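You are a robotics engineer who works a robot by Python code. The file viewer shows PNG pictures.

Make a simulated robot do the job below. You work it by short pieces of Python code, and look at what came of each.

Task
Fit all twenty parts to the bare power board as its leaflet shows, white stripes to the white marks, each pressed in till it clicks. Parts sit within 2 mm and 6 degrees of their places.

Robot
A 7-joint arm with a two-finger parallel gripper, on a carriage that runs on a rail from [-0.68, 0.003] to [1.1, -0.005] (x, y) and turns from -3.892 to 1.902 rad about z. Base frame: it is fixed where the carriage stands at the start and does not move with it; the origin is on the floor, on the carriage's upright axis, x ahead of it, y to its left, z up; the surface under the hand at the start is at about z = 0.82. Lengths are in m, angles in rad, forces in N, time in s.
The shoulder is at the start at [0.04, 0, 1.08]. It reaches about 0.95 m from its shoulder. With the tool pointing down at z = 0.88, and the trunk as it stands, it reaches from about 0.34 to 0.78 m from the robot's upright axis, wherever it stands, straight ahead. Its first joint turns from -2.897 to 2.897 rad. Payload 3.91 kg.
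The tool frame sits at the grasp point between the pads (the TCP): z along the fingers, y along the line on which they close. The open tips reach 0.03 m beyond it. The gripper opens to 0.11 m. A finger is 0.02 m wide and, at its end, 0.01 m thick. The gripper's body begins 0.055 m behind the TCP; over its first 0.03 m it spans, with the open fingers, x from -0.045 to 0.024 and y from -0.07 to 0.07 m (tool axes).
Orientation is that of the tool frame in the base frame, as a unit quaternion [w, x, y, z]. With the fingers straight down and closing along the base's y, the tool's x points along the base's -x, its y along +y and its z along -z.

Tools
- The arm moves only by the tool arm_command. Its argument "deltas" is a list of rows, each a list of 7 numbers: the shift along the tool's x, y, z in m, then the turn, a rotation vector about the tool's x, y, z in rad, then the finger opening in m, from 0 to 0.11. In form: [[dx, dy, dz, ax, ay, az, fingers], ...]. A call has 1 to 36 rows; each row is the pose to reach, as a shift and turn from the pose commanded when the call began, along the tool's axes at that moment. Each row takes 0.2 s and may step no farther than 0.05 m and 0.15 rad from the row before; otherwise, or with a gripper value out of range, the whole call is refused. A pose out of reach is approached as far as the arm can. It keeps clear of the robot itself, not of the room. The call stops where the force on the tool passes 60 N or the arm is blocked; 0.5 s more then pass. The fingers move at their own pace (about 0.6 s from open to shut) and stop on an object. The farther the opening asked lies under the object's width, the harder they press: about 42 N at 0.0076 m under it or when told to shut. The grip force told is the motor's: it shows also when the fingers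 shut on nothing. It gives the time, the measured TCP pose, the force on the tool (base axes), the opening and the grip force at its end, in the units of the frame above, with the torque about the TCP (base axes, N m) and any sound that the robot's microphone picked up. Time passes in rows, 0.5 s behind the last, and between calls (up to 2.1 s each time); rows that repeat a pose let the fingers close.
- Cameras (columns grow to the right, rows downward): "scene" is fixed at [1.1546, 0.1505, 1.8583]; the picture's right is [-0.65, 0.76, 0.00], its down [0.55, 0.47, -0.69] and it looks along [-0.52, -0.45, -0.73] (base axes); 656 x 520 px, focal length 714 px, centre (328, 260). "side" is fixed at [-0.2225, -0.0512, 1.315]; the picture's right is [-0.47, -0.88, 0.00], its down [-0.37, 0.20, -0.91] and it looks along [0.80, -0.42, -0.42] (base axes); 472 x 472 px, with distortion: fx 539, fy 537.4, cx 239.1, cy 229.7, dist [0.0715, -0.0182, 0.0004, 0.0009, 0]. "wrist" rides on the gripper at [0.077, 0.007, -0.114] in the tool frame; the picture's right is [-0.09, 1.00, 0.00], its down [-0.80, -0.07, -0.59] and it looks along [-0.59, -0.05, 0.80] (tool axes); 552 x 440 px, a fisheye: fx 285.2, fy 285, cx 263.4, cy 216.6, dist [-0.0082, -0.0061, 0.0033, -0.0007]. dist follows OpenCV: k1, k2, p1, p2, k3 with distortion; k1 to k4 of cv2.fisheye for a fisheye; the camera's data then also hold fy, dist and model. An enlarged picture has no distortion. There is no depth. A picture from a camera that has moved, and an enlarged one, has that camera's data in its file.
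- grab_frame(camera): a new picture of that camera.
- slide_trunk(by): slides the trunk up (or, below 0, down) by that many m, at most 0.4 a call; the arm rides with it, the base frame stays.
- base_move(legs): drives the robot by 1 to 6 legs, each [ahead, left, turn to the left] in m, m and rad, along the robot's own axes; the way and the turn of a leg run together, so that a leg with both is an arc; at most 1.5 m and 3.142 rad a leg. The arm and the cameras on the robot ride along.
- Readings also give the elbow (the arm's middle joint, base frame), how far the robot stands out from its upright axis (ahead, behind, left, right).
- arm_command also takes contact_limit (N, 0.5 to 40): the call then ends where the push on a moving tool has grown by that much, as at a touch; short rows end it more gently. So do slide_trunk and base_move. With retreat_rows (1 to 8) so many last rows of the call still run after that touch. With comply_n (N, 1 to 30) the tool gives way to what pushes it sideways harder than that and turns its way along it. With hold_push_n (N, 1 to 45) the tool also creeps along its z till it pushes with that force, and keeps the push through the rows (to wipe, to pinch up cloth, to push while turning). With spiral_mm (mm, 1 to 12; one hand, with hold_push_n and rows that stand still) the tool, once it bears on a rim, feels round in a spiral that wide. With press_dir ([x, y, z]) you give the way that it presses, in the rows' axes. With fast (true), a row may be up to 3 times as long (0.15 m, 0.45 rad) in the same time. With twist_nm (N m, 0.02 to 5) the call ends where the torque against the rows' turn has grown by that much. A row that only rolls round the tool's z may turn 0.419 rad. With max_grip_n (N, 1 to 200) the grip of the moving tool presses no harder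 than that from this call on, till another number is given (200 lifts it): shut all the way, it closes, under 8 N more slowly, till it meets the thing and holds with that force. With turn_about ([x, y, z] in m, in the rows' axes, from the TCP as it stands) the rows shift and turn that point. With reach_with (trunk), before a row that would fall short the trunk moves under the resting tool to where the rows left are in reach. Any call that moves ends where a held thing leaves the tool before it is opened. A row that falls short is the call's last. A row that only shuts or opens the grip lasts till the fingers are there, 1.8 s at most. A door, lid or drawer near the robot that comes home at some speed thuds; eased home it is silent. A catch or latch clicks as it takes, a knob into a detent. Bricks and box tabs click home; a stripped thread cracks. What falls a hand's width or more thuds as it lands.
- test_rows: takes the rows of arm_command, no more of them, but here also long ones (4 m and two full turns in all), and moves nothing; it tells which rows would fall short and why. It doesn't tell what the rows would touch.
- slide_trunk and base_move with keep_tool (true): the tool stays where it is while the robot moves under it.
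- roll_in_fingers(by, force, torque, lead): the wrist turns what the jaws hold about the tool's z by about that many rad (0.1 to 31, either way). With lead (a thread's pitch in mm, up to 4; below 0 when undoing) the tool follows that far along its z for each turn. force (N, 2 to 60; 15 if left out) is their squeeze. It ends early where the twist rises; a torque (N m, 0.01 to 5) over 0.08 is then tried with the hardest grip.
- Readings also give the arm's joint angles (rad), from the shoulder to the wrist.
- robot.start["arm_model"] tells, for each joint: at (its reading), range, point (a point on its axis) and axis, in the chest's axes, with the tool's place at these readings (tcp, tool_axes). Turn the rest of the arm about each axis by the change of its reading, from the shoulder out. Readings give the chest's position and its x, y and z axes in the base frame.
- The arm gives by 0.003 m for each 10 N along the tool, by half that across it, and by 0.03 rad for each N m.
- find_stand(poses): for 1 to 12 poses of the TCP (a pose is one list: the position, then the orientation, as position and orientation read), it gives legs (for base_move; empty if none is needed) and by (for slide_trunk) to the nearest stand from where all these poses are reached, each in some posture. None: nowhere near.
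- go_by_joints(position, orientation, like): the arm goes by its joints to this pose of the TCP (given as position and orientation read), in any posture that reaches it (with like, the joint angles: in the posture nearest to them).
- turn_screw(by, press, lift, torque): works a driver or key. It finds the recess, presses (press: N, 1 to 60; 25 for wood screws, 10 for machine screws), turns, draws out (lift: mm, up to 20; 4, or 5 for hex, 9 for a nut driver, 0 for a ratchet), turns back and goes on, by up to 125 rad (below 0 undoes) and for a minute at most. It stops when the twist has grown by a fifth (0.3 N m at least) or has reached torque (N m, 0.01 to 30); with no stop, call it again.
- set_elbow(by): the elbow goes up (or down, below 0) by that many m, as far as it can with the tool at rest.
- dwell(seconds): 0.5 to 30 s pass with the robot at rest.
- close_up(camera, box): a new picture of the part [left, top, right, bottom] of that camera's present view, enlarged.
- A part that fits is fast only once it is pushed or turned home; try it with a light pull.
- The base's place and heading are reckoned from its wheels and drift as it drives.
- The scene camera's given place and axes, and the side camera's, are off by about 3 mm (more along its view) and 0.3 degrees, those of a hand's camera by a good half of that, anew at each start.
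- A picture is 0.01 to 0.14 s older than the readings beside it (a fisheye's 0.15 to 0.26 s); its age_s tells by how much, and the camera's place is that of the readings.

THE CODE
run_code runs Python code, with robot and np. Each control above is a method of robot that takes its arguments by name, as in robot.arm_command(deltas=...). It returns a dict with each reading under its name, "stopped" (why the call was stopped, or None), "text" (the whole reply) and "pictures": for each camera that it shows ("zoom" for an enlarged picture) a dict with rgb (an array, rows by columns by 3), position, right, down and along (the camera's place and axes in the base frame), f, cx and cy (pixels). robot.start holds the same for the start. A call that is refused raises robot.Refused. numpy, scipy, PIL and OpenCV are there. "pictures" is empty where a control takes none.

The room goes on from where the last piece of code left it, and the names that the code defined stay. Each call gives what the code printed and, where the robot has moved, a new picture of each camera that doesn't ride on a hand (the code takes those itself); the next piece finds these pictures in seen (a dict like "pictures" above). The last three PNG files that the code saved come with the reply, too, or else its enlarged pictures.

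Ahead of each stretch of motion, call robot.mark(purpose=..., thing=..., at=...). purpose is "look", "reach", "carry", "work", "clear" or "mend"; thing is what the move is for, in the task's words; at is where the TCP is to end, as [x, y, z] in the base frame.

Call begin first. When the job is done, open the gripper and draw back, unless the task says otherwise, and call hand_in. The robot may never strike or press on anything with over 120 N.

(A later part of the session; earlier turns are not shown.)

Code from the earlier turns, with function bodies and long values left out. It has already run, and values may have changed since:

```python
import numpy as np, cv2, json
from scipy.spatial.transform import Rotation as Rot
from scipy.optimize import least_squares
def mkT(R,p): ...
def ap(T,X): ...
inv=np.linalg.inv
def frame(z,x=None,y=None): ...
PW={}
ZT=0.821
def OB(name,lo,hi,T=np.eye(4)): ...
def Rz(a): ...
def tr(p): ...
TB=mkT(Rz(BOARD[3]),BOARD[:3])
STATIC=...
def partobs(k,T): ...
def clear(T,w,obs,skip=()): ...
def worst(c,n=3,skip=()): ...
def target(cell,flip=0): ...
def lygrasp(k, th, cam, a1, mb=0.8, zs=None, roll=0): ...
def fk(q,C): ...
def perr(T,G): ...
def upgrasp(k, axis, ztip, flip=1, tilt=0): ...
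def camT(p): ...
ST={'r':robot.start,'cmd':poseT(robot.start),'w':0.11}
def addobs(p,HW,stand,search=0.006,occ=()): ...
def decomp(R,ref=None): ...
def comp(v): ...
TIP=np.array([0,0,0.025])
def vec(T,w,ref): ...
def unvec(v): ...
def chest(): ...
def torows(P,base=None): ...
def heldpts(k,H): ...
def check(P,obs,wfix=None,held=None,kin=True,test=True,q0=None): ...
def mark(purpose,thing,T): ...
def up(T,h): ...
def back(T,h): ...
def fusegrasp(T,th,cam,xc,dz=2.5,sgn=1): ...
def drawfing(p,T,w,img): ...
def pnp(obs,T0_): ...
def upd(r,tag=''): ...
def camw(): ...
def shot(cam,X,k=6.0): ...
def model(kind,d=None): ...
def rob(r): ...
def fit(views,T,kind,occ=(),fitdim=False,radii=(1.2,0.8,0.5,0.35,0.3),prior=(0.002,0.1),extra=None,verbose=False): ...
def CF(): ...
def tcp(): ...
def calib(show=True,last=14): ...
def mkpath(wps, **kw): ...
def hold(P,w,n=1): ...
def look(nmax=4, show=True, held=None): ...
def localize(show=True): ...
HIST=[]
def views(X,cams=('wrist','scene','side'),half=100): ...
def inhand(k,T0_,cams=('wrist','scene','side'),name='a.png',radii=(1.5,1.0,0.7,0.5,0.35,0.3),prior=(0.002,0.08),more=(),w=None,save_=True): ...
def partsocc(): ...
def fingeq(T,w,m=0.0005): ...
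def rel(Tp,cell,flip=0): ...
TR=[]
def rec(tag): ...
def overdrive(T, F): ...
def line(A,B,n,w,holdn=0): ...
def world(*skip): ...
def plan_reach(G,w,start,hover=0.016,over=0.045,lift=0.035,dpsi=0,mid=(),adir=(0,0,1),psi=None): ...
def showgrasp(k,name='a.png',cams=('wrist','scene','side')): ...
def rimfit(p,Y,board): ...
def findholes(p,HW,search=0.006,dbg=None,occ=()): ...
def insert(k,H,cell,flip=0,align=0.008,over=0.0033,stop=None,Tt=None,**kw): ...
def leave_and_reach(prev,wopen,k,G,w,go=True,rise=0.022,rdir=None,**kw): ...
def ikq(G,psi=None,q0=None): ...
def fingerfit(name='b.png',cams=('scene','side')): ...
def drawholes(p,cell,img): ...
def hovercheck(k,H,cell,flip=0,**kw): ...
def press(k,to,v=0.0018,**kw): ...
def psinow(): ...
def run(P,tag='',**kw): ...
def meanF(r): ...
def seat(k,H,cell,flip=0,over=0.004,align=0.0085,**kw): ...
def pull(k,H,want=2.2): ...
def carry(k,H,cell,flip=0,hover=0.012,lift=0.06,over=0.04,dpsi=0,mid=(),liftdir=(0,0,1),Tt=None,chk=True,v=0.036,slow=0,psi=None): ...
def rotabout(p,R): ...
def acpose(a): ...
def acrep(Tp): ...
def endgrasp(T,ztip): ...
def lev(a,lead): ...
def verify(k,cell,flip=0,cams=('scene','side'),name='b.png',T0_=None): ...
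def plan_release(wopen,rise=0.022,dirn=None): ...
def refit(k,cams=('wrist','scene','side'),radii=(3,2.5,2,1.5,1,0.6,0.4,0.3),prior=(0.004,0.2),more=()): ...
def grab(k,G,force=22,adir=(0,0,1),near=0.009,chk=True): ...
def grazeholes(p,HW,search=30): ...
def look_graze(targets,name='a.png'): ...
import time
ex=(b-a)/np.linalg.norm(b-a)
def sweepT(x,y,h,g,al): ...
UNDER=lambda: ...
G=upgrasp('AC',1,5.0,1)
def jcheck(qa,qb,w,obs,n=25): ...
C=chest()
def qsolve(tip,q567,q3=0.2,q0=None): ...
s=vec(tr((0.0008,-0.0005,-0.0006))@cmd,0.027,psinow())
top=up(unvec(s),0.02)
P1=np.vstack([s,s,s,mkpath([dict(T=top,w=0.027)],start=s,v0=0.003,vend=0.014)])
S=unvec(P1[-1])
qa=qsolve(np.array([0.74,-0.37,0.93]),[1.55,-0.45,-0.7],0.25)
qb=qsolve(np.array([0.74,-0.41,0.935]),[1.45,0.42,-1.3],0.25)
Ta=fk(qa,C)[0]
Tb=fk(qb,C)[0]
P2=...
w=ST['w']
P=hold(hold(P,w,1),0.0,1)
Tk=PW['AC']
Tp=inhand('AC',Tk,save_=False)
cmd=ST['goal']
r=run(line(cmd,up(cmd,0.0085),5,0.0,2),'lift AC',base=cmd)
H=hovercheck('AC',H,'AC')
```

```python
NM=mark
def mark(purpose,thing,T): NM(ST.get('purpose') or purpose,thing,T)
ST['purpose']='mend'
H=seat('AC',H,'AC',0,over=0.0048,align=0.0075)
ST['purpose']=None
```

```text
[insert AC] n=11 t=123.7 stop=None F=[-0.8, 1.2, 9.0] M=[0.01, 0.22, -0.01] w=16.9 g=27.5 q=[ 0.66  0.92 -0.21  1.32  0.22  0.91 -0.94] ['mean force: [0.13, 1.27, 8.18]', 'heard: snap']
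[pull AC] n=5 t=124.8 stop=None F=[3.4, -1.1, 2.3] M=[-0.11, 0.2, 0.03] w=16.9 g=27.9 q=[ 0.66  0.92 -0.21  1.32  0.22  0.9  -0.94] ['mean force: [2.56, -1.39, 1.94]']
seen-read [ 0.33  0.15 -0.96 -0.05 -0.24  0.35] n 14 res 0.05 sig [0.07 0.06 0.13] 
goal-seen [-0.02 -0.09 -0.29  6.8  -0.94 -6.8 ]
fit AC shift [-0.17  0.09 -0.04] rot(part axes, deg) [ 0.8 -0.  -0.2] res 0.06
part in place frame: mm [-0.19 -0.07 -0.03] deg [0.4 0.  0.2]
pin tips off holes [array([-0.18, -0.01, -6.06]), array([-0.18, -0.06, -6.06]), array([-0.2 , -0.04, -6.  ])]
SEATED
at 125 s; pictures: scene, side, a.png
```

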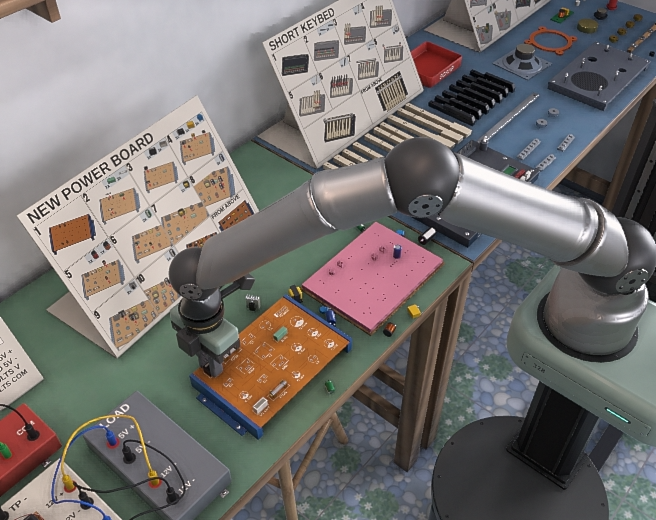

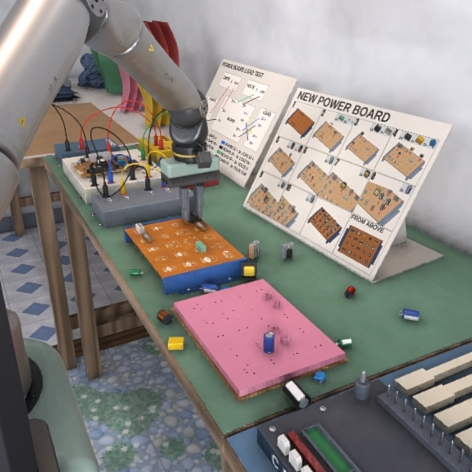

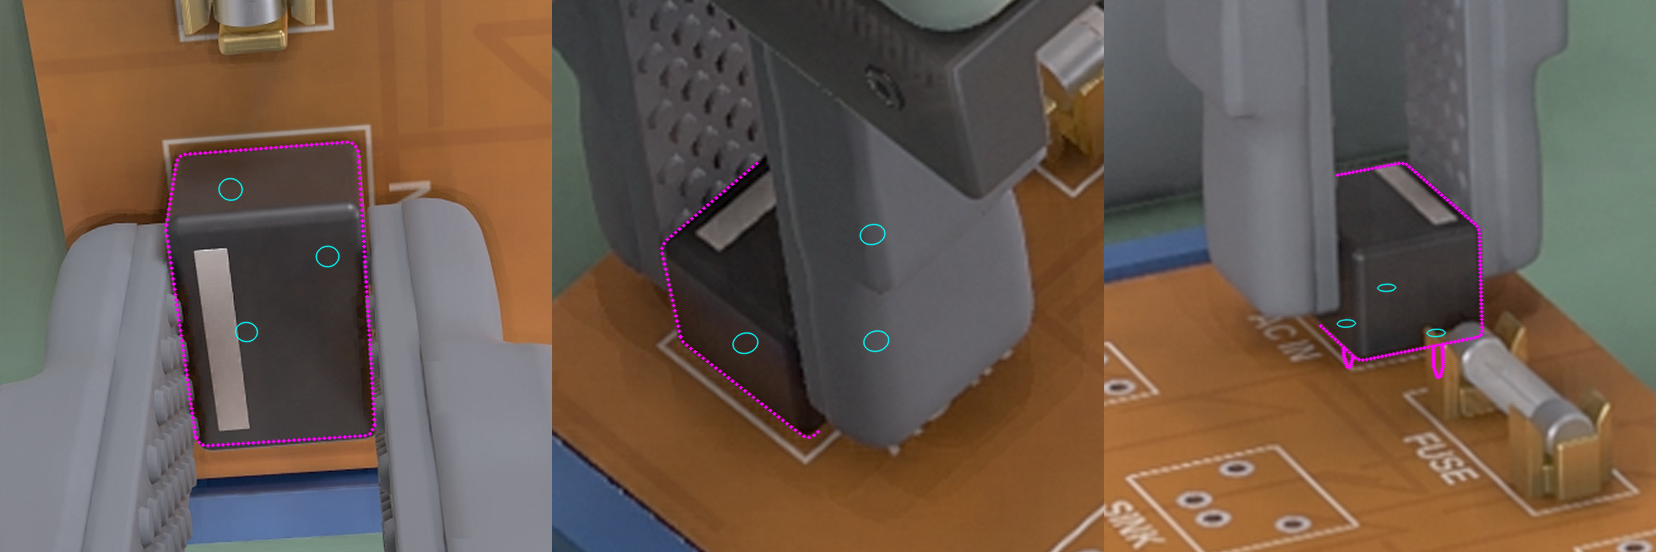

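```python
PW['AC']=target('AC');PW['DC']=target('DC')
def pushsim(path,b0,mu,c=11.0,seff=24,s0=2.0,full=False):
    # path rows x,y,gamma (mm,deg) of the finger's right tip corner; b0 = x,y,theta of bridge centre
    b=np.array(b0,float);Bv=np.array([[-12,-8],[12,-8],[12,8],[-12,8.]]);Fv=np.array([[-20,-seff],[0,-seff],[0,-s0],[-20,-s0]]);W=np.diag([1,1,1/c**2]);out=[]
    R2=lambda a:np.array([[np.cos(a),-np.sin(a)],[np.sin(a),np.cos(a)]])
    pts=[path[0]]
    for a,e in zip(path[:-1],path[1:]):
        n=int(max(np.linalg.norm(e[:2]-a[:2]),abs(e[2]-a[2])*0.3)/0.25)+1;pts+=[a+(e-a)*t for t in np.arange(1,n+1)/n]
    for p0,p1 in zip(pts[:-1],pts[1:]):
        Rf=R2(-np.radians(p1[2]));Rf0=R2(-np.radians(p0[2]));Rb=R2(b[2]);cs=[]
        def pen(q,lo,hi):
            d=np.r_[lo-q,q-hi];i=d.argmax();n=np.zeros(2);n[i%2]=-1 if i<2 else 1;return d[i],n
        for v in Bv:
            X=b[:2]+Rb@v;q=Rf.T@(X-p1[:2]);d,n=pen(q,Fv[0],Fv[2])
            if d<0.3: cs.append((X,Rf@n,d,X-(p0[:2]+Rf0@q)))
        for v in Fv:
            X=p1[:2]+Rf@v;q=Rb.T@(X-b[:2]);d,n=pen(q,Bv[0],Bv[2])
            if d<0.3: cs.append((X,-Rb@n,d,X-(p0[:2]+Rf0@v)))
        v=np.zeros(3);lam=np.zeros((len(cs),2))
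        for it in range(25):
            for i,(X,n,d,u) in enumerate(cs):
                r=X-b[:2];t=np.array([-n[1],n[0]]);Jn=np.r_[n,r[0]*n[1]-r[1]*n[0]];Jt=np.r_[t,r[0]*t[1]-r[1]*t[0]]
                l=max(0,lam[i,0]-(d+Jn@v)/(Jn@W@Jn));v+=W@Jn*(l-lam[i,0]);lam[i,0]=l
                l=np.clip(lam[i,1]-(Jt@v-t@u)/(Jt@W@Jt),-mu*lam[i,0],mu*lam[i,0]);v+=W@Jt*(l-lam[i,1]);lam[i,1]=l
        b+=v;out.append(b.copy())
    q=R2(-np.radians(p1[2])).T@(b[:2]-p1[:2])
    return (b[0].round(0),b[1].round(0),np.degrees(b[2]).round(0),q.round(0)) if not full else np.array(out)
def arcpath(x0,y0,g0,gs,ys,assist):
    # the bridge's centre moves along the finger's normal (+assist); finger rigid with it
    g=np.radians(g0);off=np.array([12,-13.5]);R2=lambda a:np.array([[np.cos(a),np.sin(a)],[-np.sin(a),np.cos(a)]])
    c=np.array([x0,y0])+R2(g)@off;out=[];ga=g0
    for gb,dy in zip(gs,ys):
        m=np.radians((ga+gb)/2+assist);c=c+np.array([dy/np.tan(m),-dy]);out.append(np.r_[c-R2(np.radians(gb))@off,gb]);ga=gb
    return out
b0=np.r_[ap(PW['BR'],(0,0,0.008))[:2]*1000,np.arctan2(ex[1],ex[0])];print(b0)
for assist in(0,6,12):
    path=np.array([[616,-411.5,19],[630,-411.5,19],[642,-412.5,21]]+arcpath(642,-412.5,21,[26,32,40,50,62,76,90],[7,9,12,15,18,19,17],assist));print(assist,path.round(0).tolist())
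    for mu in(0.05,0.3,1.0):
        print('  mu',mu,[tuple(map(float,pushsim(path,b0+[0,dy,0],mu,c)[:3])) for dy in(-3,0,3) for c in(8,13)])
```

```text
[ 634.5749 -423.7275    0.1348]
0 [[616.0, -412.0, 19.0], [630.0, -412.0, 19.0], [642.0, -412.0, 21.0], [660.0, -419.0, 26.0], [678.0, -428.0, 32.0], [697.0, -439.0, 40.0], [715.0, -455.0, 50.0], [731.0, -473.0, 62.0], [742.0, -494.0, 76.0], [747.0, -514.0, 90.0]]
  mu 0.05 [(730.0, -526.0, -95.0), (732.0, -526.0, -90.0), (734.0, -526.0, -90.0), (735.0, -526.0, -90.0), (738.0, -526.0, -85.0), (738.0, -526.0, -86.0)]
  mu 0.3 [(730.0, -526.0, -90.0), (730.0, -526.0, -90.0), (733.0, -526.0, -90.0), (733.0, -526.0, -90.0), (736.0, -526.0, -90.0), (736.0, -526.0, -90.0)]
  mu 1.0 [(730.0, -526.0, -90.0), (730.0, -526.0, -90.0), (733.0, -526.0, -90.0), (733.0, -526.0, -90.0), (736.0, -526.0, -90.0), (736.0, -526.0, -90.0)]
6 [[616.0, -412.0, 19.0], [630.0, -412.0, 19.0], [642.0, -412.0, 21.0], [656.0, -419.0, 26.0], [671.0, -428.0, 32.0], [686.0, -439.0, 40.0], [702.0, -455.0, 50.0], [715.0, -473.0, 62.0], [724.0, -494.0, 76.0], [728.0, -514.0, 90.0]]
  mu 0.05 [(711.0, -526.0, -94.0), (718.0, -526.0, -86.0), (718.0, -526.0, -85.0), (718.0, -526.0, -86.0), (718.0, -526.0, -85.0), (718.0, -526.0, -86.0)]
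  mu 0.3 [(710.0, -526.0, -90.0), (710.0, -526.0, -90.0), (714.0, -526.0, -90.0), (714.0, -526.0, -90.0), (717.0, -526.0, -90.0), (717.0, -526.0, -90.0)]
  mu 1.0 [(710.0, -526.0, -90.0), (710.0, -526.0, -90.0), (714.0, -526.0, -90.0), (714.0, -526.0, -90.0), (717.0, -526.0, -90.0), (717.0, -526.0, -90.0)]
12 [[616.0, -412.0, 19.0], [630.0, -412.0, 19.0], [642.0, -412.0, 21.0], [653.0, -419.0, 26.0], [666.0, -428.0, 32.0], [679.0, -439.0, 40.0], [692.0, -455.0, 50.0], [703.0, -473.0, 62.0], [710.0, -494.0, 76.0], [711.0, -514.0, 90.0]]
  mu 0.05 [(695.0, -526.0, -94.0), (702.0, -526.0, -86.0), (702.0, -526.0, -85.0), (702.0, -526.0, -86.0), (702.0, -526.0, -85.0), (702.0, -526.0, -86.0)]
  mu 0.3 [(695.0, -526.0, -90.0), (695.0, -526.0, -92.0), (698.0, -526.0, -90.0), (698.0, -526.0, -90.0), (701.0, -526.0, -90.0), (702.0, -526.0, -87.0)]
  mu 1.0 [(694.0, -526.0, -90.0), (694.0, -526.0, -90.0), (697.0, -526.0, -90.0), (697.0, -526.0, -90.0), (701.0, -526.0, -90.0), (701.0, -526.0, -90.0)]
at 125 s; pictures: none, as the robot has not moved
```

```python
from scipy.optimize import minimize
STATIC[:]=[o for o in STATIC if o[0]!='under']+[OB('under',(-0.114,-0.080,-0.0025),(0.114,0.080,0),TB)]
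obs=[o for o in world('Sb') if o[0] not in('table','foam','foambase','keybed','load','plugs','wall','keys','keypins','keytop','keypost','leaflet2')]
def mc(x,y,h,g,al,obs=obs):
    c=clear(sweepT(x,y,h,g,al),0.11,obs);return c
ENT=[]
for y in(-486,-470,-455,-440,-425,-411.5):
    def f(p):
        c=mc(p[0],y,2,p[1],p[2]);wt=lambda k:0.5 if k.startswith('leaf') else 1.6 if k.startswith(('under','board')) else 1
        v=np.array([c[k]*1000*wt(k) for k in c]);return np.log(np.exp(-v/1.5).sum())*1.5+0.004*(p[0]-610)**2+0.003*(p[1]-19)**2*0.3+10*max(0,8.8-p[2])
    s=minimize(f,[610,19+(-411-y)*0.4,9+(-411-y)*0.12],method='Nelder-Mead',options=dict(xatol=0.2,fatol=0.02));ENT.append(np.r_[s.x[0],y,2,s.x[1:]]);print(ENT[-1].round(1),worst(mc(*ENT[-1]),7))
SW=np.array([[616,-411.5,19],[630,-411.5,19],[642,-412.5,21]]+arcpath(642,-412.5,21,[26,32,40,50,62,76,90],[7,9,12,15,18,20,19],13))
for p in SW: print(p.round(0),worst(mc(p[0],p[1],0.6,p[2],9,world('Sb','BR')),7))
```

```text
[ 609.4 -486.     2.     0.3   41. ] ['under:16.0', 'board:16.4', 'Sa:36.3', 'BR:44.1', 'rail:46.5', 'R:51.8', 'leaflet*:56.5']
[ 611.1 -470.     2.    40.9   17.9] ['under:5.9', 'board:6.4', 'Sa:9.4', 'rail:28.8', 'T1*:31.4', 'BR:32.1', 'board*:34.0']
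[ 610.9 -455.     2.    29.1   15.8] ['under:4.5', 'board:4.9', 'Sa*:9.2', 'leaflet*:15.4', 'BR:21.8', 'Sa:25.9', 'rail:29.9']
[ 616.3 -440.     2.    30.4   12.2] ['under:2.9', 'board:3.4', 'Sa*:5.6', 'BR:9.2', 'board*:18.0', 'rail*:18.1', 'R:18.3']
[ 613.4 -425.     2.    26.3    8.8] ['under:4.1', 'board:4.6', 'Sa*:7.1', 'BR:8.9', 'board*:9.1', 'rail*:9.7', 'R:11.5']
[ 610.1 -411.5    2.    18.2    8.8] ['under:2.9', 'board:3.4', 'board*:4.3', 'R:9.8', 'rail*:10.3', 'leaflet*:11.2', 'BR:12.8']
[ 616. -412.   19.] ['table:0.4', 'under*:3.4', 'board*:3.4', 'board:4.5', 'R:10.8', 'leaflet*:12.0', 'Sa*:12.6']
[ 630. -412.   19.] ['table:0.4', 'under*:3.3', 'board*:3.3', 'board:4.5', 'leaflet*:11.0', 'R:11.2', 'Sa*:14.2']
[ 642. -412.   21.] ['table:0.4', 'under*:2.2', 'board*:2.2', 'board:4.2', 'R:10.7', 'leaflet*:12.4', 'Sa*:15.6']
[ 653. -419.   26.] ['table:0.4', 'under*:3.2', 'board*:3.2', 'board:4.6', 'R:13.9', 'leaflet*:14.4', 'Sa*:15.1']
[ 665. -428.   32.] ['table:0.4', 'under*:4.5', 'board*:4.5', 'board:5.2', 'Sa*:14.6', 'leaflet*:18.2', 'table*:21.9']
[ 678. -439.   40.] ['table:0.4', 'under:5.5', 'board*:5.8', 'board:5.9', 'Sa*:14.0', 'clip:18.2', 'table*:21.9']
[ 690. -455.   50.] ['table:0.4', 'under:6.6', 'board*:6.8', 'board:7.1', 'Sa*:13.1', 'clip:16.4', 'Fa:21.0']
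[ 701. -473.   62.] ['table:0.4', 'under*:7.7', 'board*:7.7', 'board:9.2', 'Sa*:14.3', 'clip:16.8', 'table*:21.9']
[ 708. -495.   76.] ['table:0.4', 'under*:8.3', 'board*:8.4', 'board:14.3', 'Sa*:20.0', 'table*:21.9', 'clip:26.6']
[ 709. -517.   90.] ['table:0.4', 'under*:9.7', 'board*:9.7', 'table*:21.9', 'board:22.8', 'rail*:23.0', 'T1*:25.2']
at 125 s; pictures: none, as the robot has not moved
```

```python
ENT=np.array([[603,-488,4,28,30],[607,-470,2,28,20],[610,-454,1.7,28,14],[612,-438,1.5,26,10.7],[613.5,-424,1.5,23,9.3],[615,-411.5,1.5,19,9]])
for a,b in zip(ENT[:-1],ENT[1:]):
    for t in(0,0.5): p=a+(b-a)*t;print(p.round(1),worst(mc(*p),7))
poses=[sweepT(*p) for p in ENT]+[sweepT(p[0],p[1],0.6,p[2],9) for p in SW]
Tb=mkT(frame((1,0,0),x=(0,-1,0)),(0.695-0.008,-0.529,ZT+0.0025));old=PW['BR'];PW['BR']=Tb;Gb_=lygrasp('BR',45,-1,14.6,0.4);PW['BR']=old
for x in(620,640,660,680):
    print(x,[ (y,round(1000*min([min(clear(T,0.11,partobs('Sb',tr((x/1000-0.5852,y/1000+0.5097,0))@PW['Sb'])).values(),default=0.1) for T in poses]+[min(clear(Gb_,0.034,partobs('Sb',tr((x/1000-0.5852,y/1000+0.5097,0))@PW['Sb'])).values(),default=0.1)]))) for y in(-560,-570,-580,-590,-600)])
G=upgrasp('Sb',1,18.5,1);print(decomp(G[:3,:3]),worst(clear(G,0.022,world('Sb')),4));G=upgrasp('Sb',0,14,-1);print(decomp(G[:3,:3]),worst(clear(G,0.034,world('Sb')),4))
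print(ikq(tr((0.06,-0.08,0))@G))
```

```text
[ 603. -488.    4.   28.   30.] ['Sa:9.3', 'under:11.5', 'board:11.9', 'leaflet*:37.3', 'rail:39.5', 'BR:50.2', 'T1:54.9']
[ 605. -479.    3.   28.   25.] ['Sa:4.9', 'under:8.7', 'board:9.2', 'leaflet*:26.0', 'rail:36.9', 'BR:42.3', 'R:51.5']
[ 607. -470.    2.   28.   20.] ['Sa:1.5', 'under:7.5', 'board:7.9', 'leaflet*:15.6', 'rail:34.4', 'BR:34.6', 'R:44.0']
[ 608.5 -462.     1.8   28.    17. ] ['under:6.1', 'board:6.6', 'Sa:7.2', 'leaflet*:11.7', 'BR:28.1', 'rail:32.0', 'R:37.1']
[ 610.  -454.     1.7   28.    14. ] ['Sa*:5.3', 'under:5.8', 'board:6.2', 'leaflet*:8.0', 'BR:21.9', 'Sa:23.4', 'rail:29.6']
[ 611.  -446.     1.6   27.    12.4] ['Sa*:3.7', 'under:5.1', 'board:5.6', 'leaflet*:7.4', 'BR:17.0', 'R:24.9', 'rail*:27.5']
[ 612.  -438.     1.5   26.    10.7] ['Sa*:1.6', 'under:5.0', 'board:5.5', 'leaflet*:6.9', 'BR:12.1', 'R:19.5', 'rail*:21.4']
[ 612.8 -431.     1.5   24.5   10. ] ['Sa*:2.6', 'under:4.5', 'board:5.0', 'leaflet*:8.0', 'BR:10.2', 'R:15.0', 'board*:16.6']
[ 613.5 -424.     1.5   23.     9.3] ['under:4.2', 'board:4.7', 'Sa*:7.8', 'BR:8.6', 'leaflet*:9.2', 'board*:11.6', 'R:11.9']
[ 614.2 -417.8    1.5   21.     9.2] ['under:3.6', 'board:4.0', 'BR:7.2', 'board*:7.5', 'R:10.9', 'leaflet*:10.9', 'rail*:12.8']
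620 [(-560, 4), (-570, 13), (-580, 22), (-590, 25), (-600, 28)]
640 [(-560, 19), (-570, 26), (-580, 32), (-590, 36), (-600, 39)]
660 [(-560, 20), (-570, 24), (-580, 29), (-590, 35), (-600, 43)]
680 [(-560, 1), (-570, 7), (-580, 16), (-590, 25), (-600, 34)]
[ 0.      0.     -1.0786] ['board:16.8', 'under:16.8', 'table:24.5', 'Sa:29.2']
[0.     0.     0.4922] ['board:6.5', 'under:6.5', 'table:20.0', 'rail:25.5']
('e0.0 m0.96 j6 [ 1.03  1.09  0.01  1.   -0.01  1.05 -1.52]', np.float64(3.3696843152560026e-16), np.float64(0.9567064474670885))
at 125 s; pictures: none, as the robot has not moved
```

```python
obs=[o for o in world('Sb') if o[0] in('under','rail','leaflet','Sa','T1','BR','R')]
ys=np.array([-488,-470,-454,-438,-424,-411.5]);hs_=np.array([4,2,1.7,1.5,1.5,1.5])
def build(x): return np.vstack([np.c_[x[:5],ys[:5],hs_[:5],x[5:10],x[10:15]],[615,-411.5,1.5,19,9]])
def cost(x):
    E=build(x);v=[]
    for a,b in zip(E[:-1],E[1:]):
        for t in(0,0.5):
            c=mc(*(a+(b-a)*t),obs=obs);v+=[c[k]*1000*(0.55 if k.startswith('leaf') else 1.8 if k.startswith('under') else 1) for k in c]
    D2=np.diff(E[:,[0,3,4]],2,axis=0)
    return np.log(np.exp(-np.array(v)/1.5).sum())*1.5+0.01*(D2**2).sum()+0.002*(np.diff(E[:,[0,3,4]],axis=0)**2).sum()+5*np.maximum(0,9-E[:,4]).sum()
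t0=time.time();s=minimize(cost,np.r_[[625,620,617,614,613],[42,40,36,31,25],[24,19,15,11.5,9.6]],method='L-BFGS-B',options=dict(maxiter=25,eps=0.1));print(time.time()-t0)
ENT=build(s.x)
for a,b in zip(ENT[:-1],ENT[1:]):
    for t in(0,0.5): p=a+(b-a)*t;print(p.round(1),worst(mc(*p,obs=obs),7))
```

```text
188.6824026107788
[ 624.  -488.     4.    43.    25.9] ['under:9.4', 'Sa:9.6', 'BR:36.7', 'rail*:47.4', 'leaflet*:49.4', 'T1*:51.6', 'R:55.3']
[ 622.4 -479.     3.    40.7   23.1] ['Sa:6.4', 'under:6.8', 'BR:31.0', 'rail*:41.5', 'leaflet*:42.4', 'T1*:45.6', 'R:47.8']
[ 620.8 -470.     2.    38.4   20.2] ['under:5.3', 'Sa:9.0', 'BR:26.2', 'leaflet*:35.5', 'rail*:35.9', 'T1*:39.9', 'R:40.7']
[ 619.3 -462.     1.8   36.2   17.6] ['under:4.2', 'Sa*:12.2', 'BR:21.9', 'Sa:25.1', 'leaflet*:29.5', 'rail*:31.2', 'R:34.4']
[ 617.7 -454.     1.7   34.    15.1] ['under:3.8', 'Sa*:8.7', 'BR:16.9', 'leaflet*:23.4', 'rail*:26.5', 'Sa:28.1', 'R:28.5']
[ 616.4 -446.     1.6   32.2   13.6] ['under:3.2', 'Sa*:7.1', 'BR:12.2', 'rail*:21.3', 'leaflet*:21.6', 'R:23.0', 'T1*:28.1']
[ 615.1 -438.     1.5   30.3   12.2] ['under:2.9', 'Sa*:5.0', 'BR:9.1', 'rail*:16.1', 'R:17.3', 'leaflet*:19.8', 'T1*:25.3']
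[ 614.6 -431.     1.5   27.9   10.9] ['under:3.1', 'Sa*:4.4', 'BR:8.3', 'rail*:13.0', 'R:13.7', 'leaflet*:16.8', 'T1*:24.9']
[ 614.2 -424.     1.5   25.5    9.6] ['under:3.6', 'BR:7.9', 'Sa*:8.2', 'rail*:10.4', 'R:11.7', 'leaflet*:14.2', 'T1*:24.7']
[ 614.6 -417.8    1.5   22.2    9.3] ['under:3.3', 'BR:6.8', 'R:10.8', 'rail*:11.2', 'leaflet*:13.2', 'Sa*:13.9', 'T1*:26.8']
at 125 s; pictures: none, as the robot has not moved
```

```python
def sinkgrasp(k,ztip=19.5,flip=1):
    G=upgrasp(k,1,ztip,flip);return tr(PW[k][:3,1]*[1,1,0]*-0.0035)@G
G=sinkgrasp('Sb');print(worst(clear(G,0.026,world()),5))
leave_and_reach('AC',0.026,'Sb',G,0.026,hover=0.016,lift=0.012,over=0.025)
refit('Sb');refit('Sa',radii=(1.5,1,0.6,0.4,0.3));showgrasp('Sb','b.png')
```

```text
['Sb:4.0', 'board:17.5', 'under:17.5', 'Sa:24.7', 'table:25.5']
19 rows; under:5.5@0 board:5.5@0 Sb:11.2@16 rail:14.9@0 clip:18.6@0 Fa:20.9@0 Sa:25.9@16
  ik err 0.0 margin 1.04 joint/row (np.int64(4), 16) [ 0.88  0.82 -0.26  1.53  0.26  0.83 -0.16]
  test: every row is in reach
[release] n=5 t=126.5 stop=None F=[0.3, -0.3, 0.0] M=[0.03, -0.03, -0.02] w=26.0 g=0.1 q=[ 0.66  0.89 -0.21  1.32  0.22  0.94 -0.94] []
[to Sb] n=14 t=129.3 stop=None F=[0.3, 0.6, 0.7] M=[0.0, 0.02, -0.02] w=26.0 g=0.1 q=[ 0.75  0.86 -0.46  1.53  0.47  0.86 -0.31] ['mean force: [-0.26, 0.01, -0.07]']
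seen-read [ 1.48 -0.58 -0.39  0.94 -1.48 -0.17] n 23 res 0.08 sig [0.07 0.04 0.2 ] 
goal-seen [ 0.93  1.21  1.45 -1.62  7.11 -0.57]
refit Sb [0.08 0.01 0.09] [ 0.  -0.5  0.2] 0.058
refit Sa [-0.16  0.07  0.12] [ 0.1 -0.1 -0.1] 0.035
at 129 s; pictures: scene, side, a.png, b.png
```

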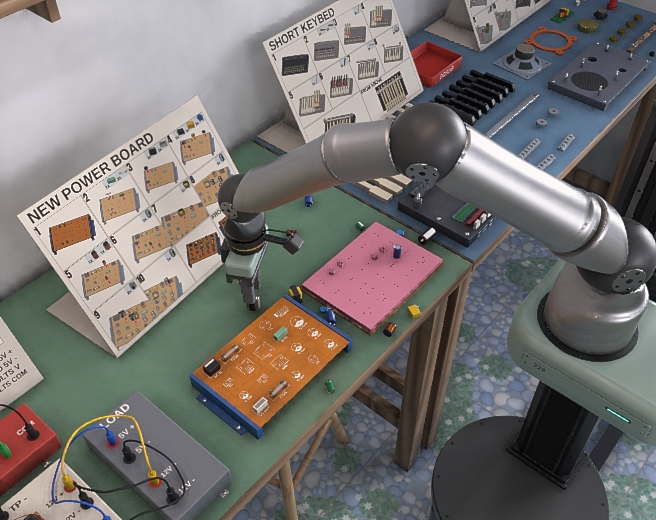

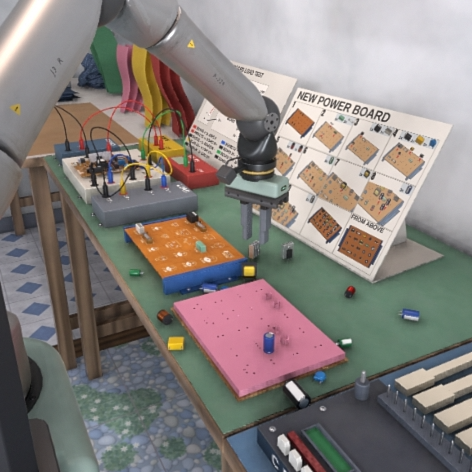

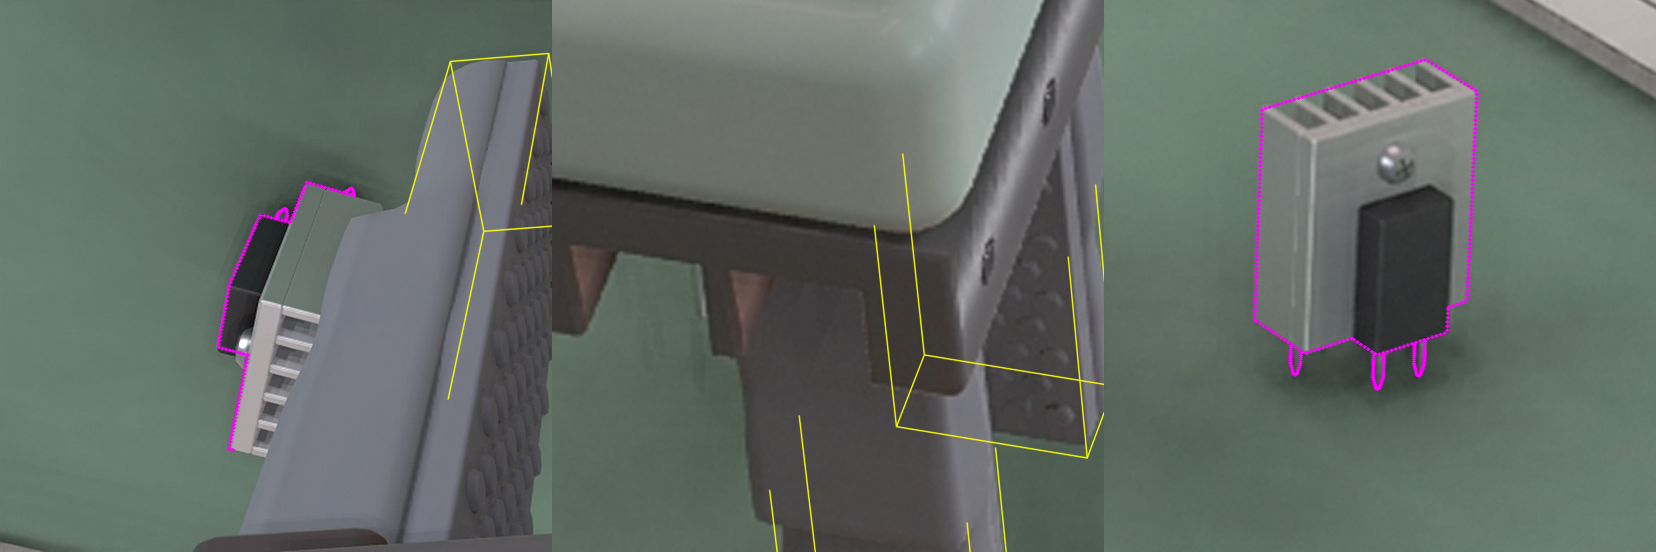

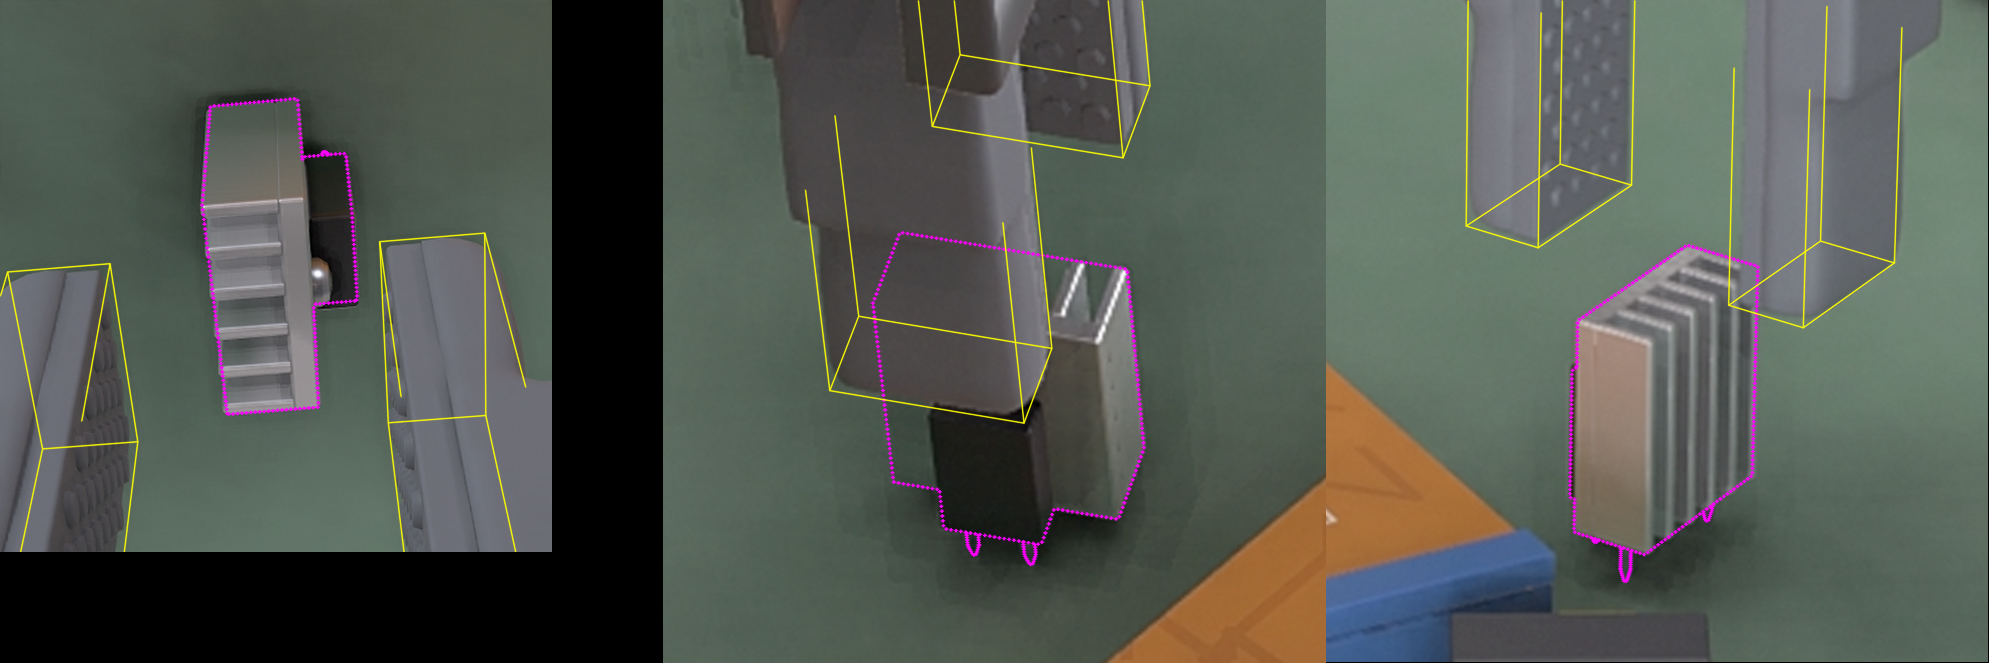

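```python
G=sinkgrasp('Sb');Tk=grab('Sb',G,14);Tp=inhand('Sb',Tk);H=inv(tcp())@Tp
print('H',H[:3,3]*1000,np.degrees(Rot.from_matrix(Tp[:3,:3]).as_rotvec()))
```

```text
5 rows; board:17.4@2 under:17.4@2 Sa:24.5@0 table:25.6@3 rail:42.0@1 T1:48.9@3 BR:66.2@3
[grip Sb] n=6 t=131.7 stop=None F=[-0.2, 0.0, 0.5] M=[0.04, 0.01, 0.01] w=10.0 g=15.8 q=[ 0.75  0.88 -0.45  1.54  0.47  0.83 -0.32] ['mean force: [-0.11, -0.12, 0.05]']
seen-read [ 0.51 -1.99 -0.92 -1.37  0.27  0.21] n 20 res 0.16 sig [0.05 0.03 0.18] 
goal-seen [-0.9  -1.38 -0.67  4.86  0.16 -6.03]
fit Sb shift [ 1.17  0.71 -0.02] rot(part axes, deg) [-0.1  0.3  0.8] res 0.058
H [-0.5253  3.5306 50.18  ] [  0.4833  -0.1053 -60.7265]
at 132 s; pictures: scene, side, a.png
```

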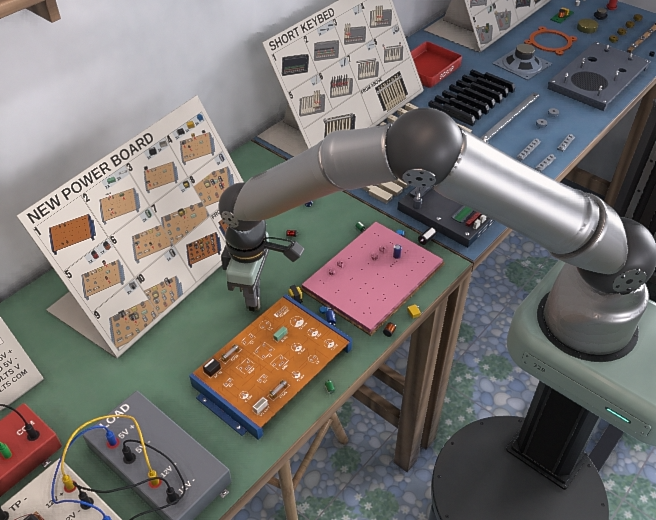

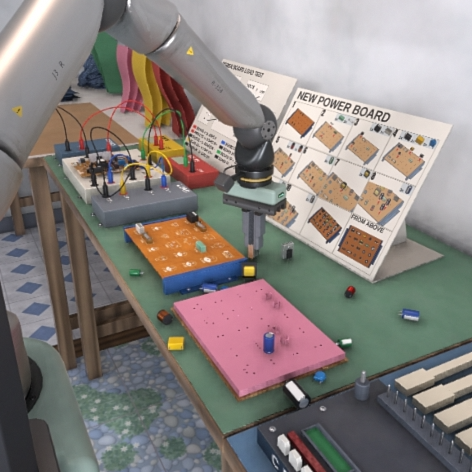

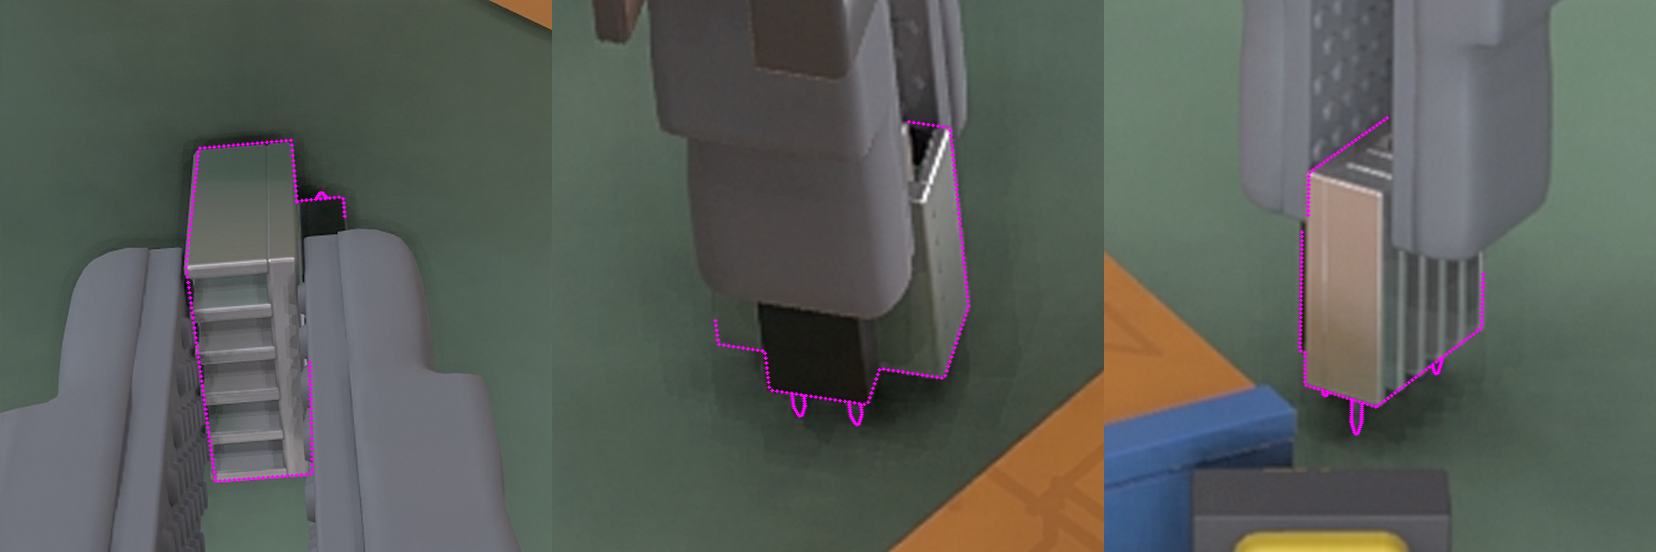

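```python
def fresh(held=None,show=True):
    t0=tcp();upd(ST['r']);look(held=held,show=show);print('settled by',(perr(t0,tcp())*1000).round(2))
fresh(('Sb',H))
Tp=inhand('Sb',tcp()@H,save_=False);H=inv(tcp())@Tp
Tt=mkT(Rz(np.radians(-45)),(0.645,-0.585,Tp[2,3]));Gp=Tt@inv(H);T=tcp()
P=mkpath([dict(T=up(T,0.014),r=0.01),dict(T=up(Gp,0.014),r=0.01),dict(T=up(Gp,0.003),v=0.005,r=0.001),dict(T=up(Gp,0.0002),v=0.0015)],v0=0.003,vend=0.001);P=hold(P,0,2)
check(P,world(),wfix=0.01,held=('Sb',H))
mark('carry','heat sink',Gp);r=run(P,'park Sb')
```

```text
seen-read [ 0.51 -1.99 -0.92 -1.48  0.23  0.21] n 40 res 0.16 sig [0.04 0.02 0.14] 
goal-seen [-0.9  -1.38 -0.67  4.96  0.2  -6.03]
settled by [ 0.    0.    0.01 -0.1  -0.03  0.01]
fit Sb shift [-0.03  0.    0.06] rot(part axes, deg) [-0.3 -0.1 -0.2] res 0.054
11 rows; held-table:0.4@8 under:21.0@0 board:21.0@0 table:26.4@8 Sa:31.8@1 leaflet:32.3@8 rail:42.2@0
  ik err 0.0 margin 0.94 joint/row (np.int64(6), 5) [ 0.92  1.08 -0.23  1.04  0.23  1.04 -0.36]
  test: every row is in reach
[park Sb] n=11 t=134.0 stop=None F=[-0.3, 0.1, 0.4] M=[0.01, 0.02, -0.01] w=9.9 g=15.8 q=[ 0.85  1.1  -0.39  1.03  0.39  1.08 -0.44] ['mean force: [-0.26, 0.06, 0.28]']
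at 134 s; pictures: scene, side, 742_zoom.png, 743_zoom.png, 744_zoom.png
```

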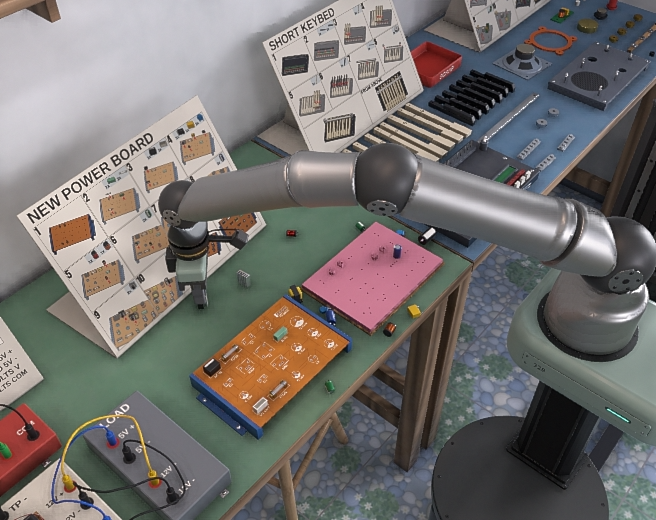

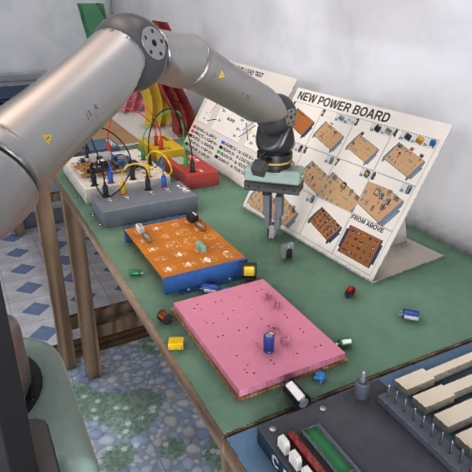

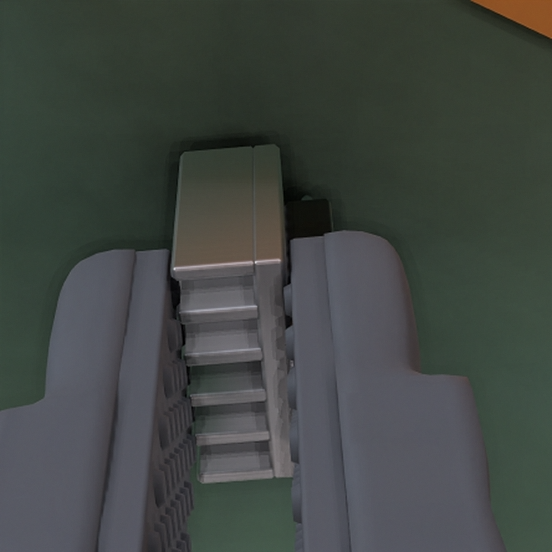

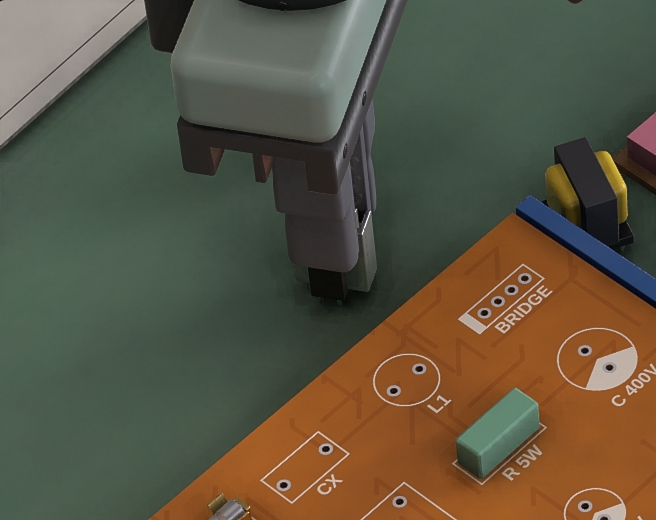

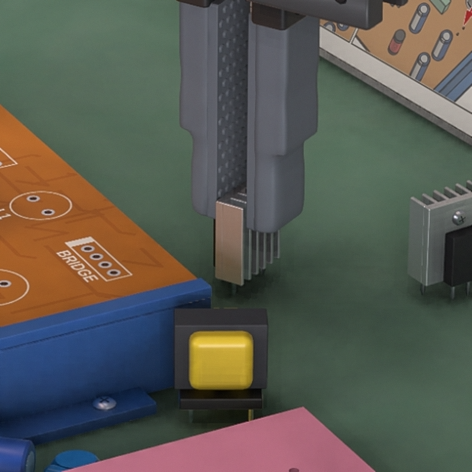

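```python
look(held=('Sb',H));Tp=inhand('Sb',tcp()@H);print(Tp[:3,3],Tp[:3,2]);rec('park')
for h in HIST: 
    print(h[0],[ (np.round(x,2) if np.ndim(x)<2 else 'T') for x in h[1:]] if not isinstance(h,dict) else h.keys())
```

```text
no holes seen
fit Sb shift [-0.   -0.2  -0.26] rot(part axes, deg) [0.2 0.3 0.7] res 0.05
[ 0.6464 -0.5861  0.8285] [ 0.0007 -0.008   1.    ]
at 134 s; pictures: a.png
```

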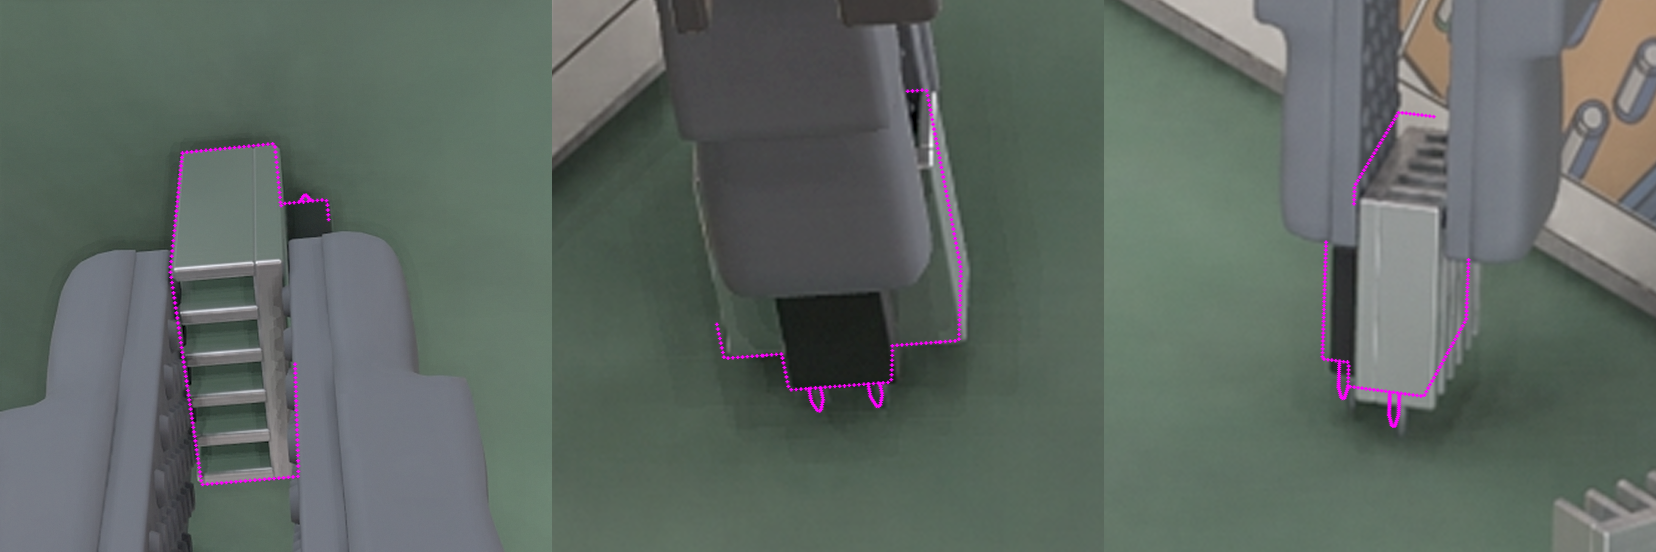

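```python
Tp=inhand('Sb',Tp,cams=('scene','side'),radii=(2.5,2,1.5,1,0.6,0.4,0.3));print(Tp[:3,3],Tp[:3,2])
for a,b in zip(TR[:-1],TR[1:]):
    pred=a[1]@inv(a[2])@b[2];print('%-12s -> %-12s'%(a[0],b[0]),'move %.0f mm %.0f deg'%(np.linalg.norm(perr(a[1],b[1])[:3])*1000,np.degrees(np.linalg.norm(perr(a[1],b[1])[3:]))),'seen-pred',(perr(pred,b[1])*1000).round(1))
```

```text
fit Sb shift [-1.24 -0.56 -1.5 ] rot(part axes, deg) [-0.4 -0.3 -1. ] res 0.057
[ 0.6451 -0.5866  0.827 ] [0.0014 0.0013 1.    ]
hover AC     -> grip AC      move 44 mm 0 deg seen-pred [-0.7 -1.9 -0.7 -6.5  4.5 -2.5]
grip AC      -> grip AC      move 8 mm 90 deg seen-pred [-0.8  1.3  0.3  0.6 -4.8  1.8]
grip AC      -> hover AC     move 328 mm 7 deg seen-pred [ 0.6 -0.7  0.   3.1 -0.1  0.6]
hover AC     -> hover AC     move 12 mm 1 deg seen-pred [-0.1  0.6 -1.9 -1.7 -4.4 -0.8]
hover AC     -> hover DC     move 355 mm 75 deg seen-pred [ 0.2 -1.1  3.5  1.6  7.  -1.2]
hover DC     -> grip DC      move 42 mm 36 deg seen-pred [-0.1 -1.2 -0.8 -0.3 -4.1  2.2]
grip DC      -> hover DC     move 438 mm 111 deg seen-pred [ 0.1  0.1 -1.8 -3.4  3.5  1.9]
hover DC     -> hover DC     move 10 mm 1 deg seen-pred [-0.9  3.2  0.4  5.7 -4.   1.7]
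hover DC     -> hover AC     move 145 mm 102 deg seen-pred [-1.3 -2.7 -0.4 -0.1  1.9 -4.7]
hover AC     -> hover AC     move 10 mm 1 deg seen-pred [ 1.9  0.4  1.2 -0.7  5.7 -3.2]
hover AC     -> hover AC     move 9 mm 2 deg seen-pred [ 0.   0.1  0.3 -6.8  0.9  6.8]
hover AC     -> hover Sb     move 173 mm 62 deg seen-pred [-1.4 -0.2 -2.3  8.4 -8.  -6.2]
hover Sb     -> grip Sb      move 14 mm 1 deg seen-pred [ 0.9  1.4  0.7 -4.9 -0.2  6. ]
grip Sb      -> park         move 98 mm 16 deg seen-pred [ 1.3 -0.9  1.4  1.6 -1.6  0.1]
at 134 s; pictures: a.png
```

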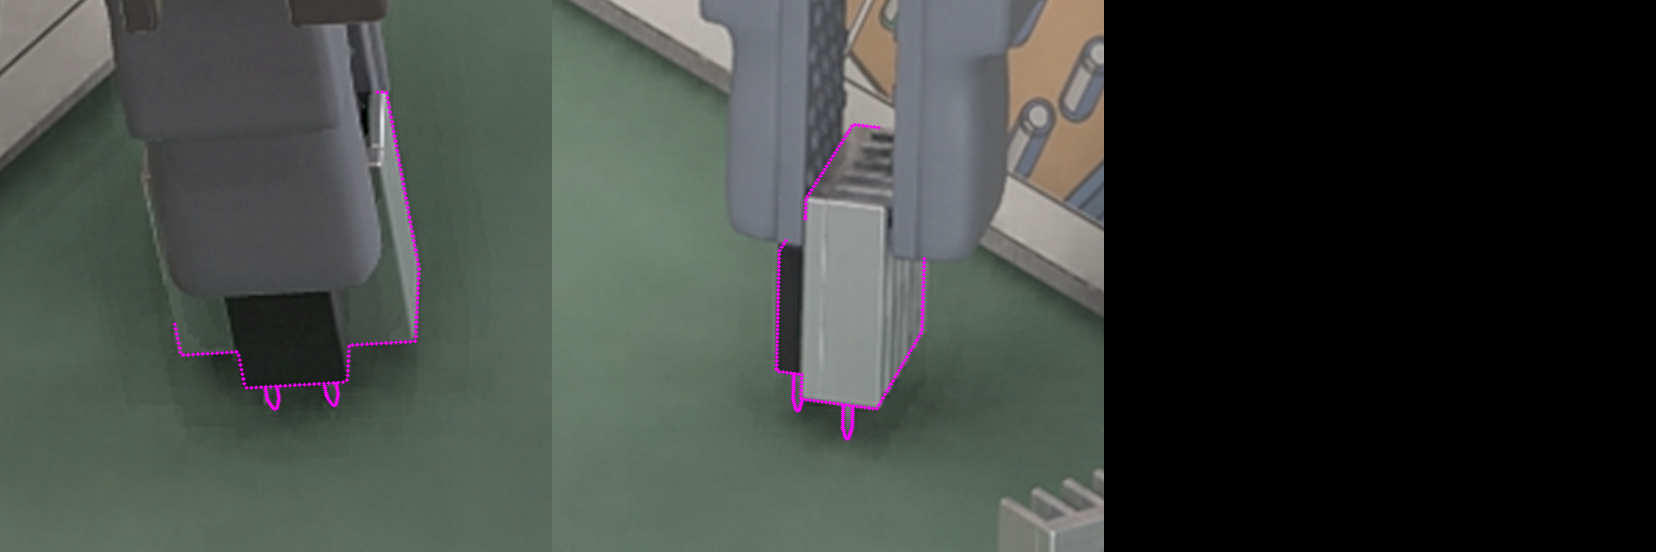

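```python
PW['Sb']=Tp
ST['fix']=inv(camw())@(Tp@inv(H)@inv(CF()));print((perr(tcp(),ST['goal'])*1000).round(2))
P1,cmd=plan_release(0.026,0.02)
E0=ENT[0].copy();E0[2]=6;T0=sweepT(*E0);print(decomp(T0[:3,:3]))
P2=hold(mkpath([dict(T=up(unvec(P1[-1]),0.015),r=0.012),dict(T=up(T0,0.055),w=0.11,r=0.035),dict(T=up(T0,0.006),v=0.016,r=0.002),dict(T=T0,v=0.002)],start=P1[-1],v0=0.012,vend=0.0012),0.11,2)
q=check(np.vstack([P1,P2]),world())
Pe=np.array([vec(sweepT(*p),0.11,-0.5) for p in ENT]+[vec(sweepT(p[0],p[1],0.6,p[2],9),0.11,-0.5) for p in SW])
print(robot.test_rows(deltas=torows(np.vstack([P2[::2],Pe])))['text'])
```

```text
[-0.19  1.54  0.33  1.34 -1.37  4.28]
[ 0.8171 -0.7629 -0.7511]
23 rows; board:-0.8@17 under:-0.8@17 Sb:5.4@0 table:6.0@20 Sa:11.2@20 leaflet:27.9@0 BR:37.4@20
  ik err 0.0 margin 0.48 joint/row (np.int64(6), 15) [ 1.37  1.14  0.21  1.21  0.74  1.5  -0.81]
  test: every row is in reach
every row is in reach
at 134 s; pictures: scene, side
```

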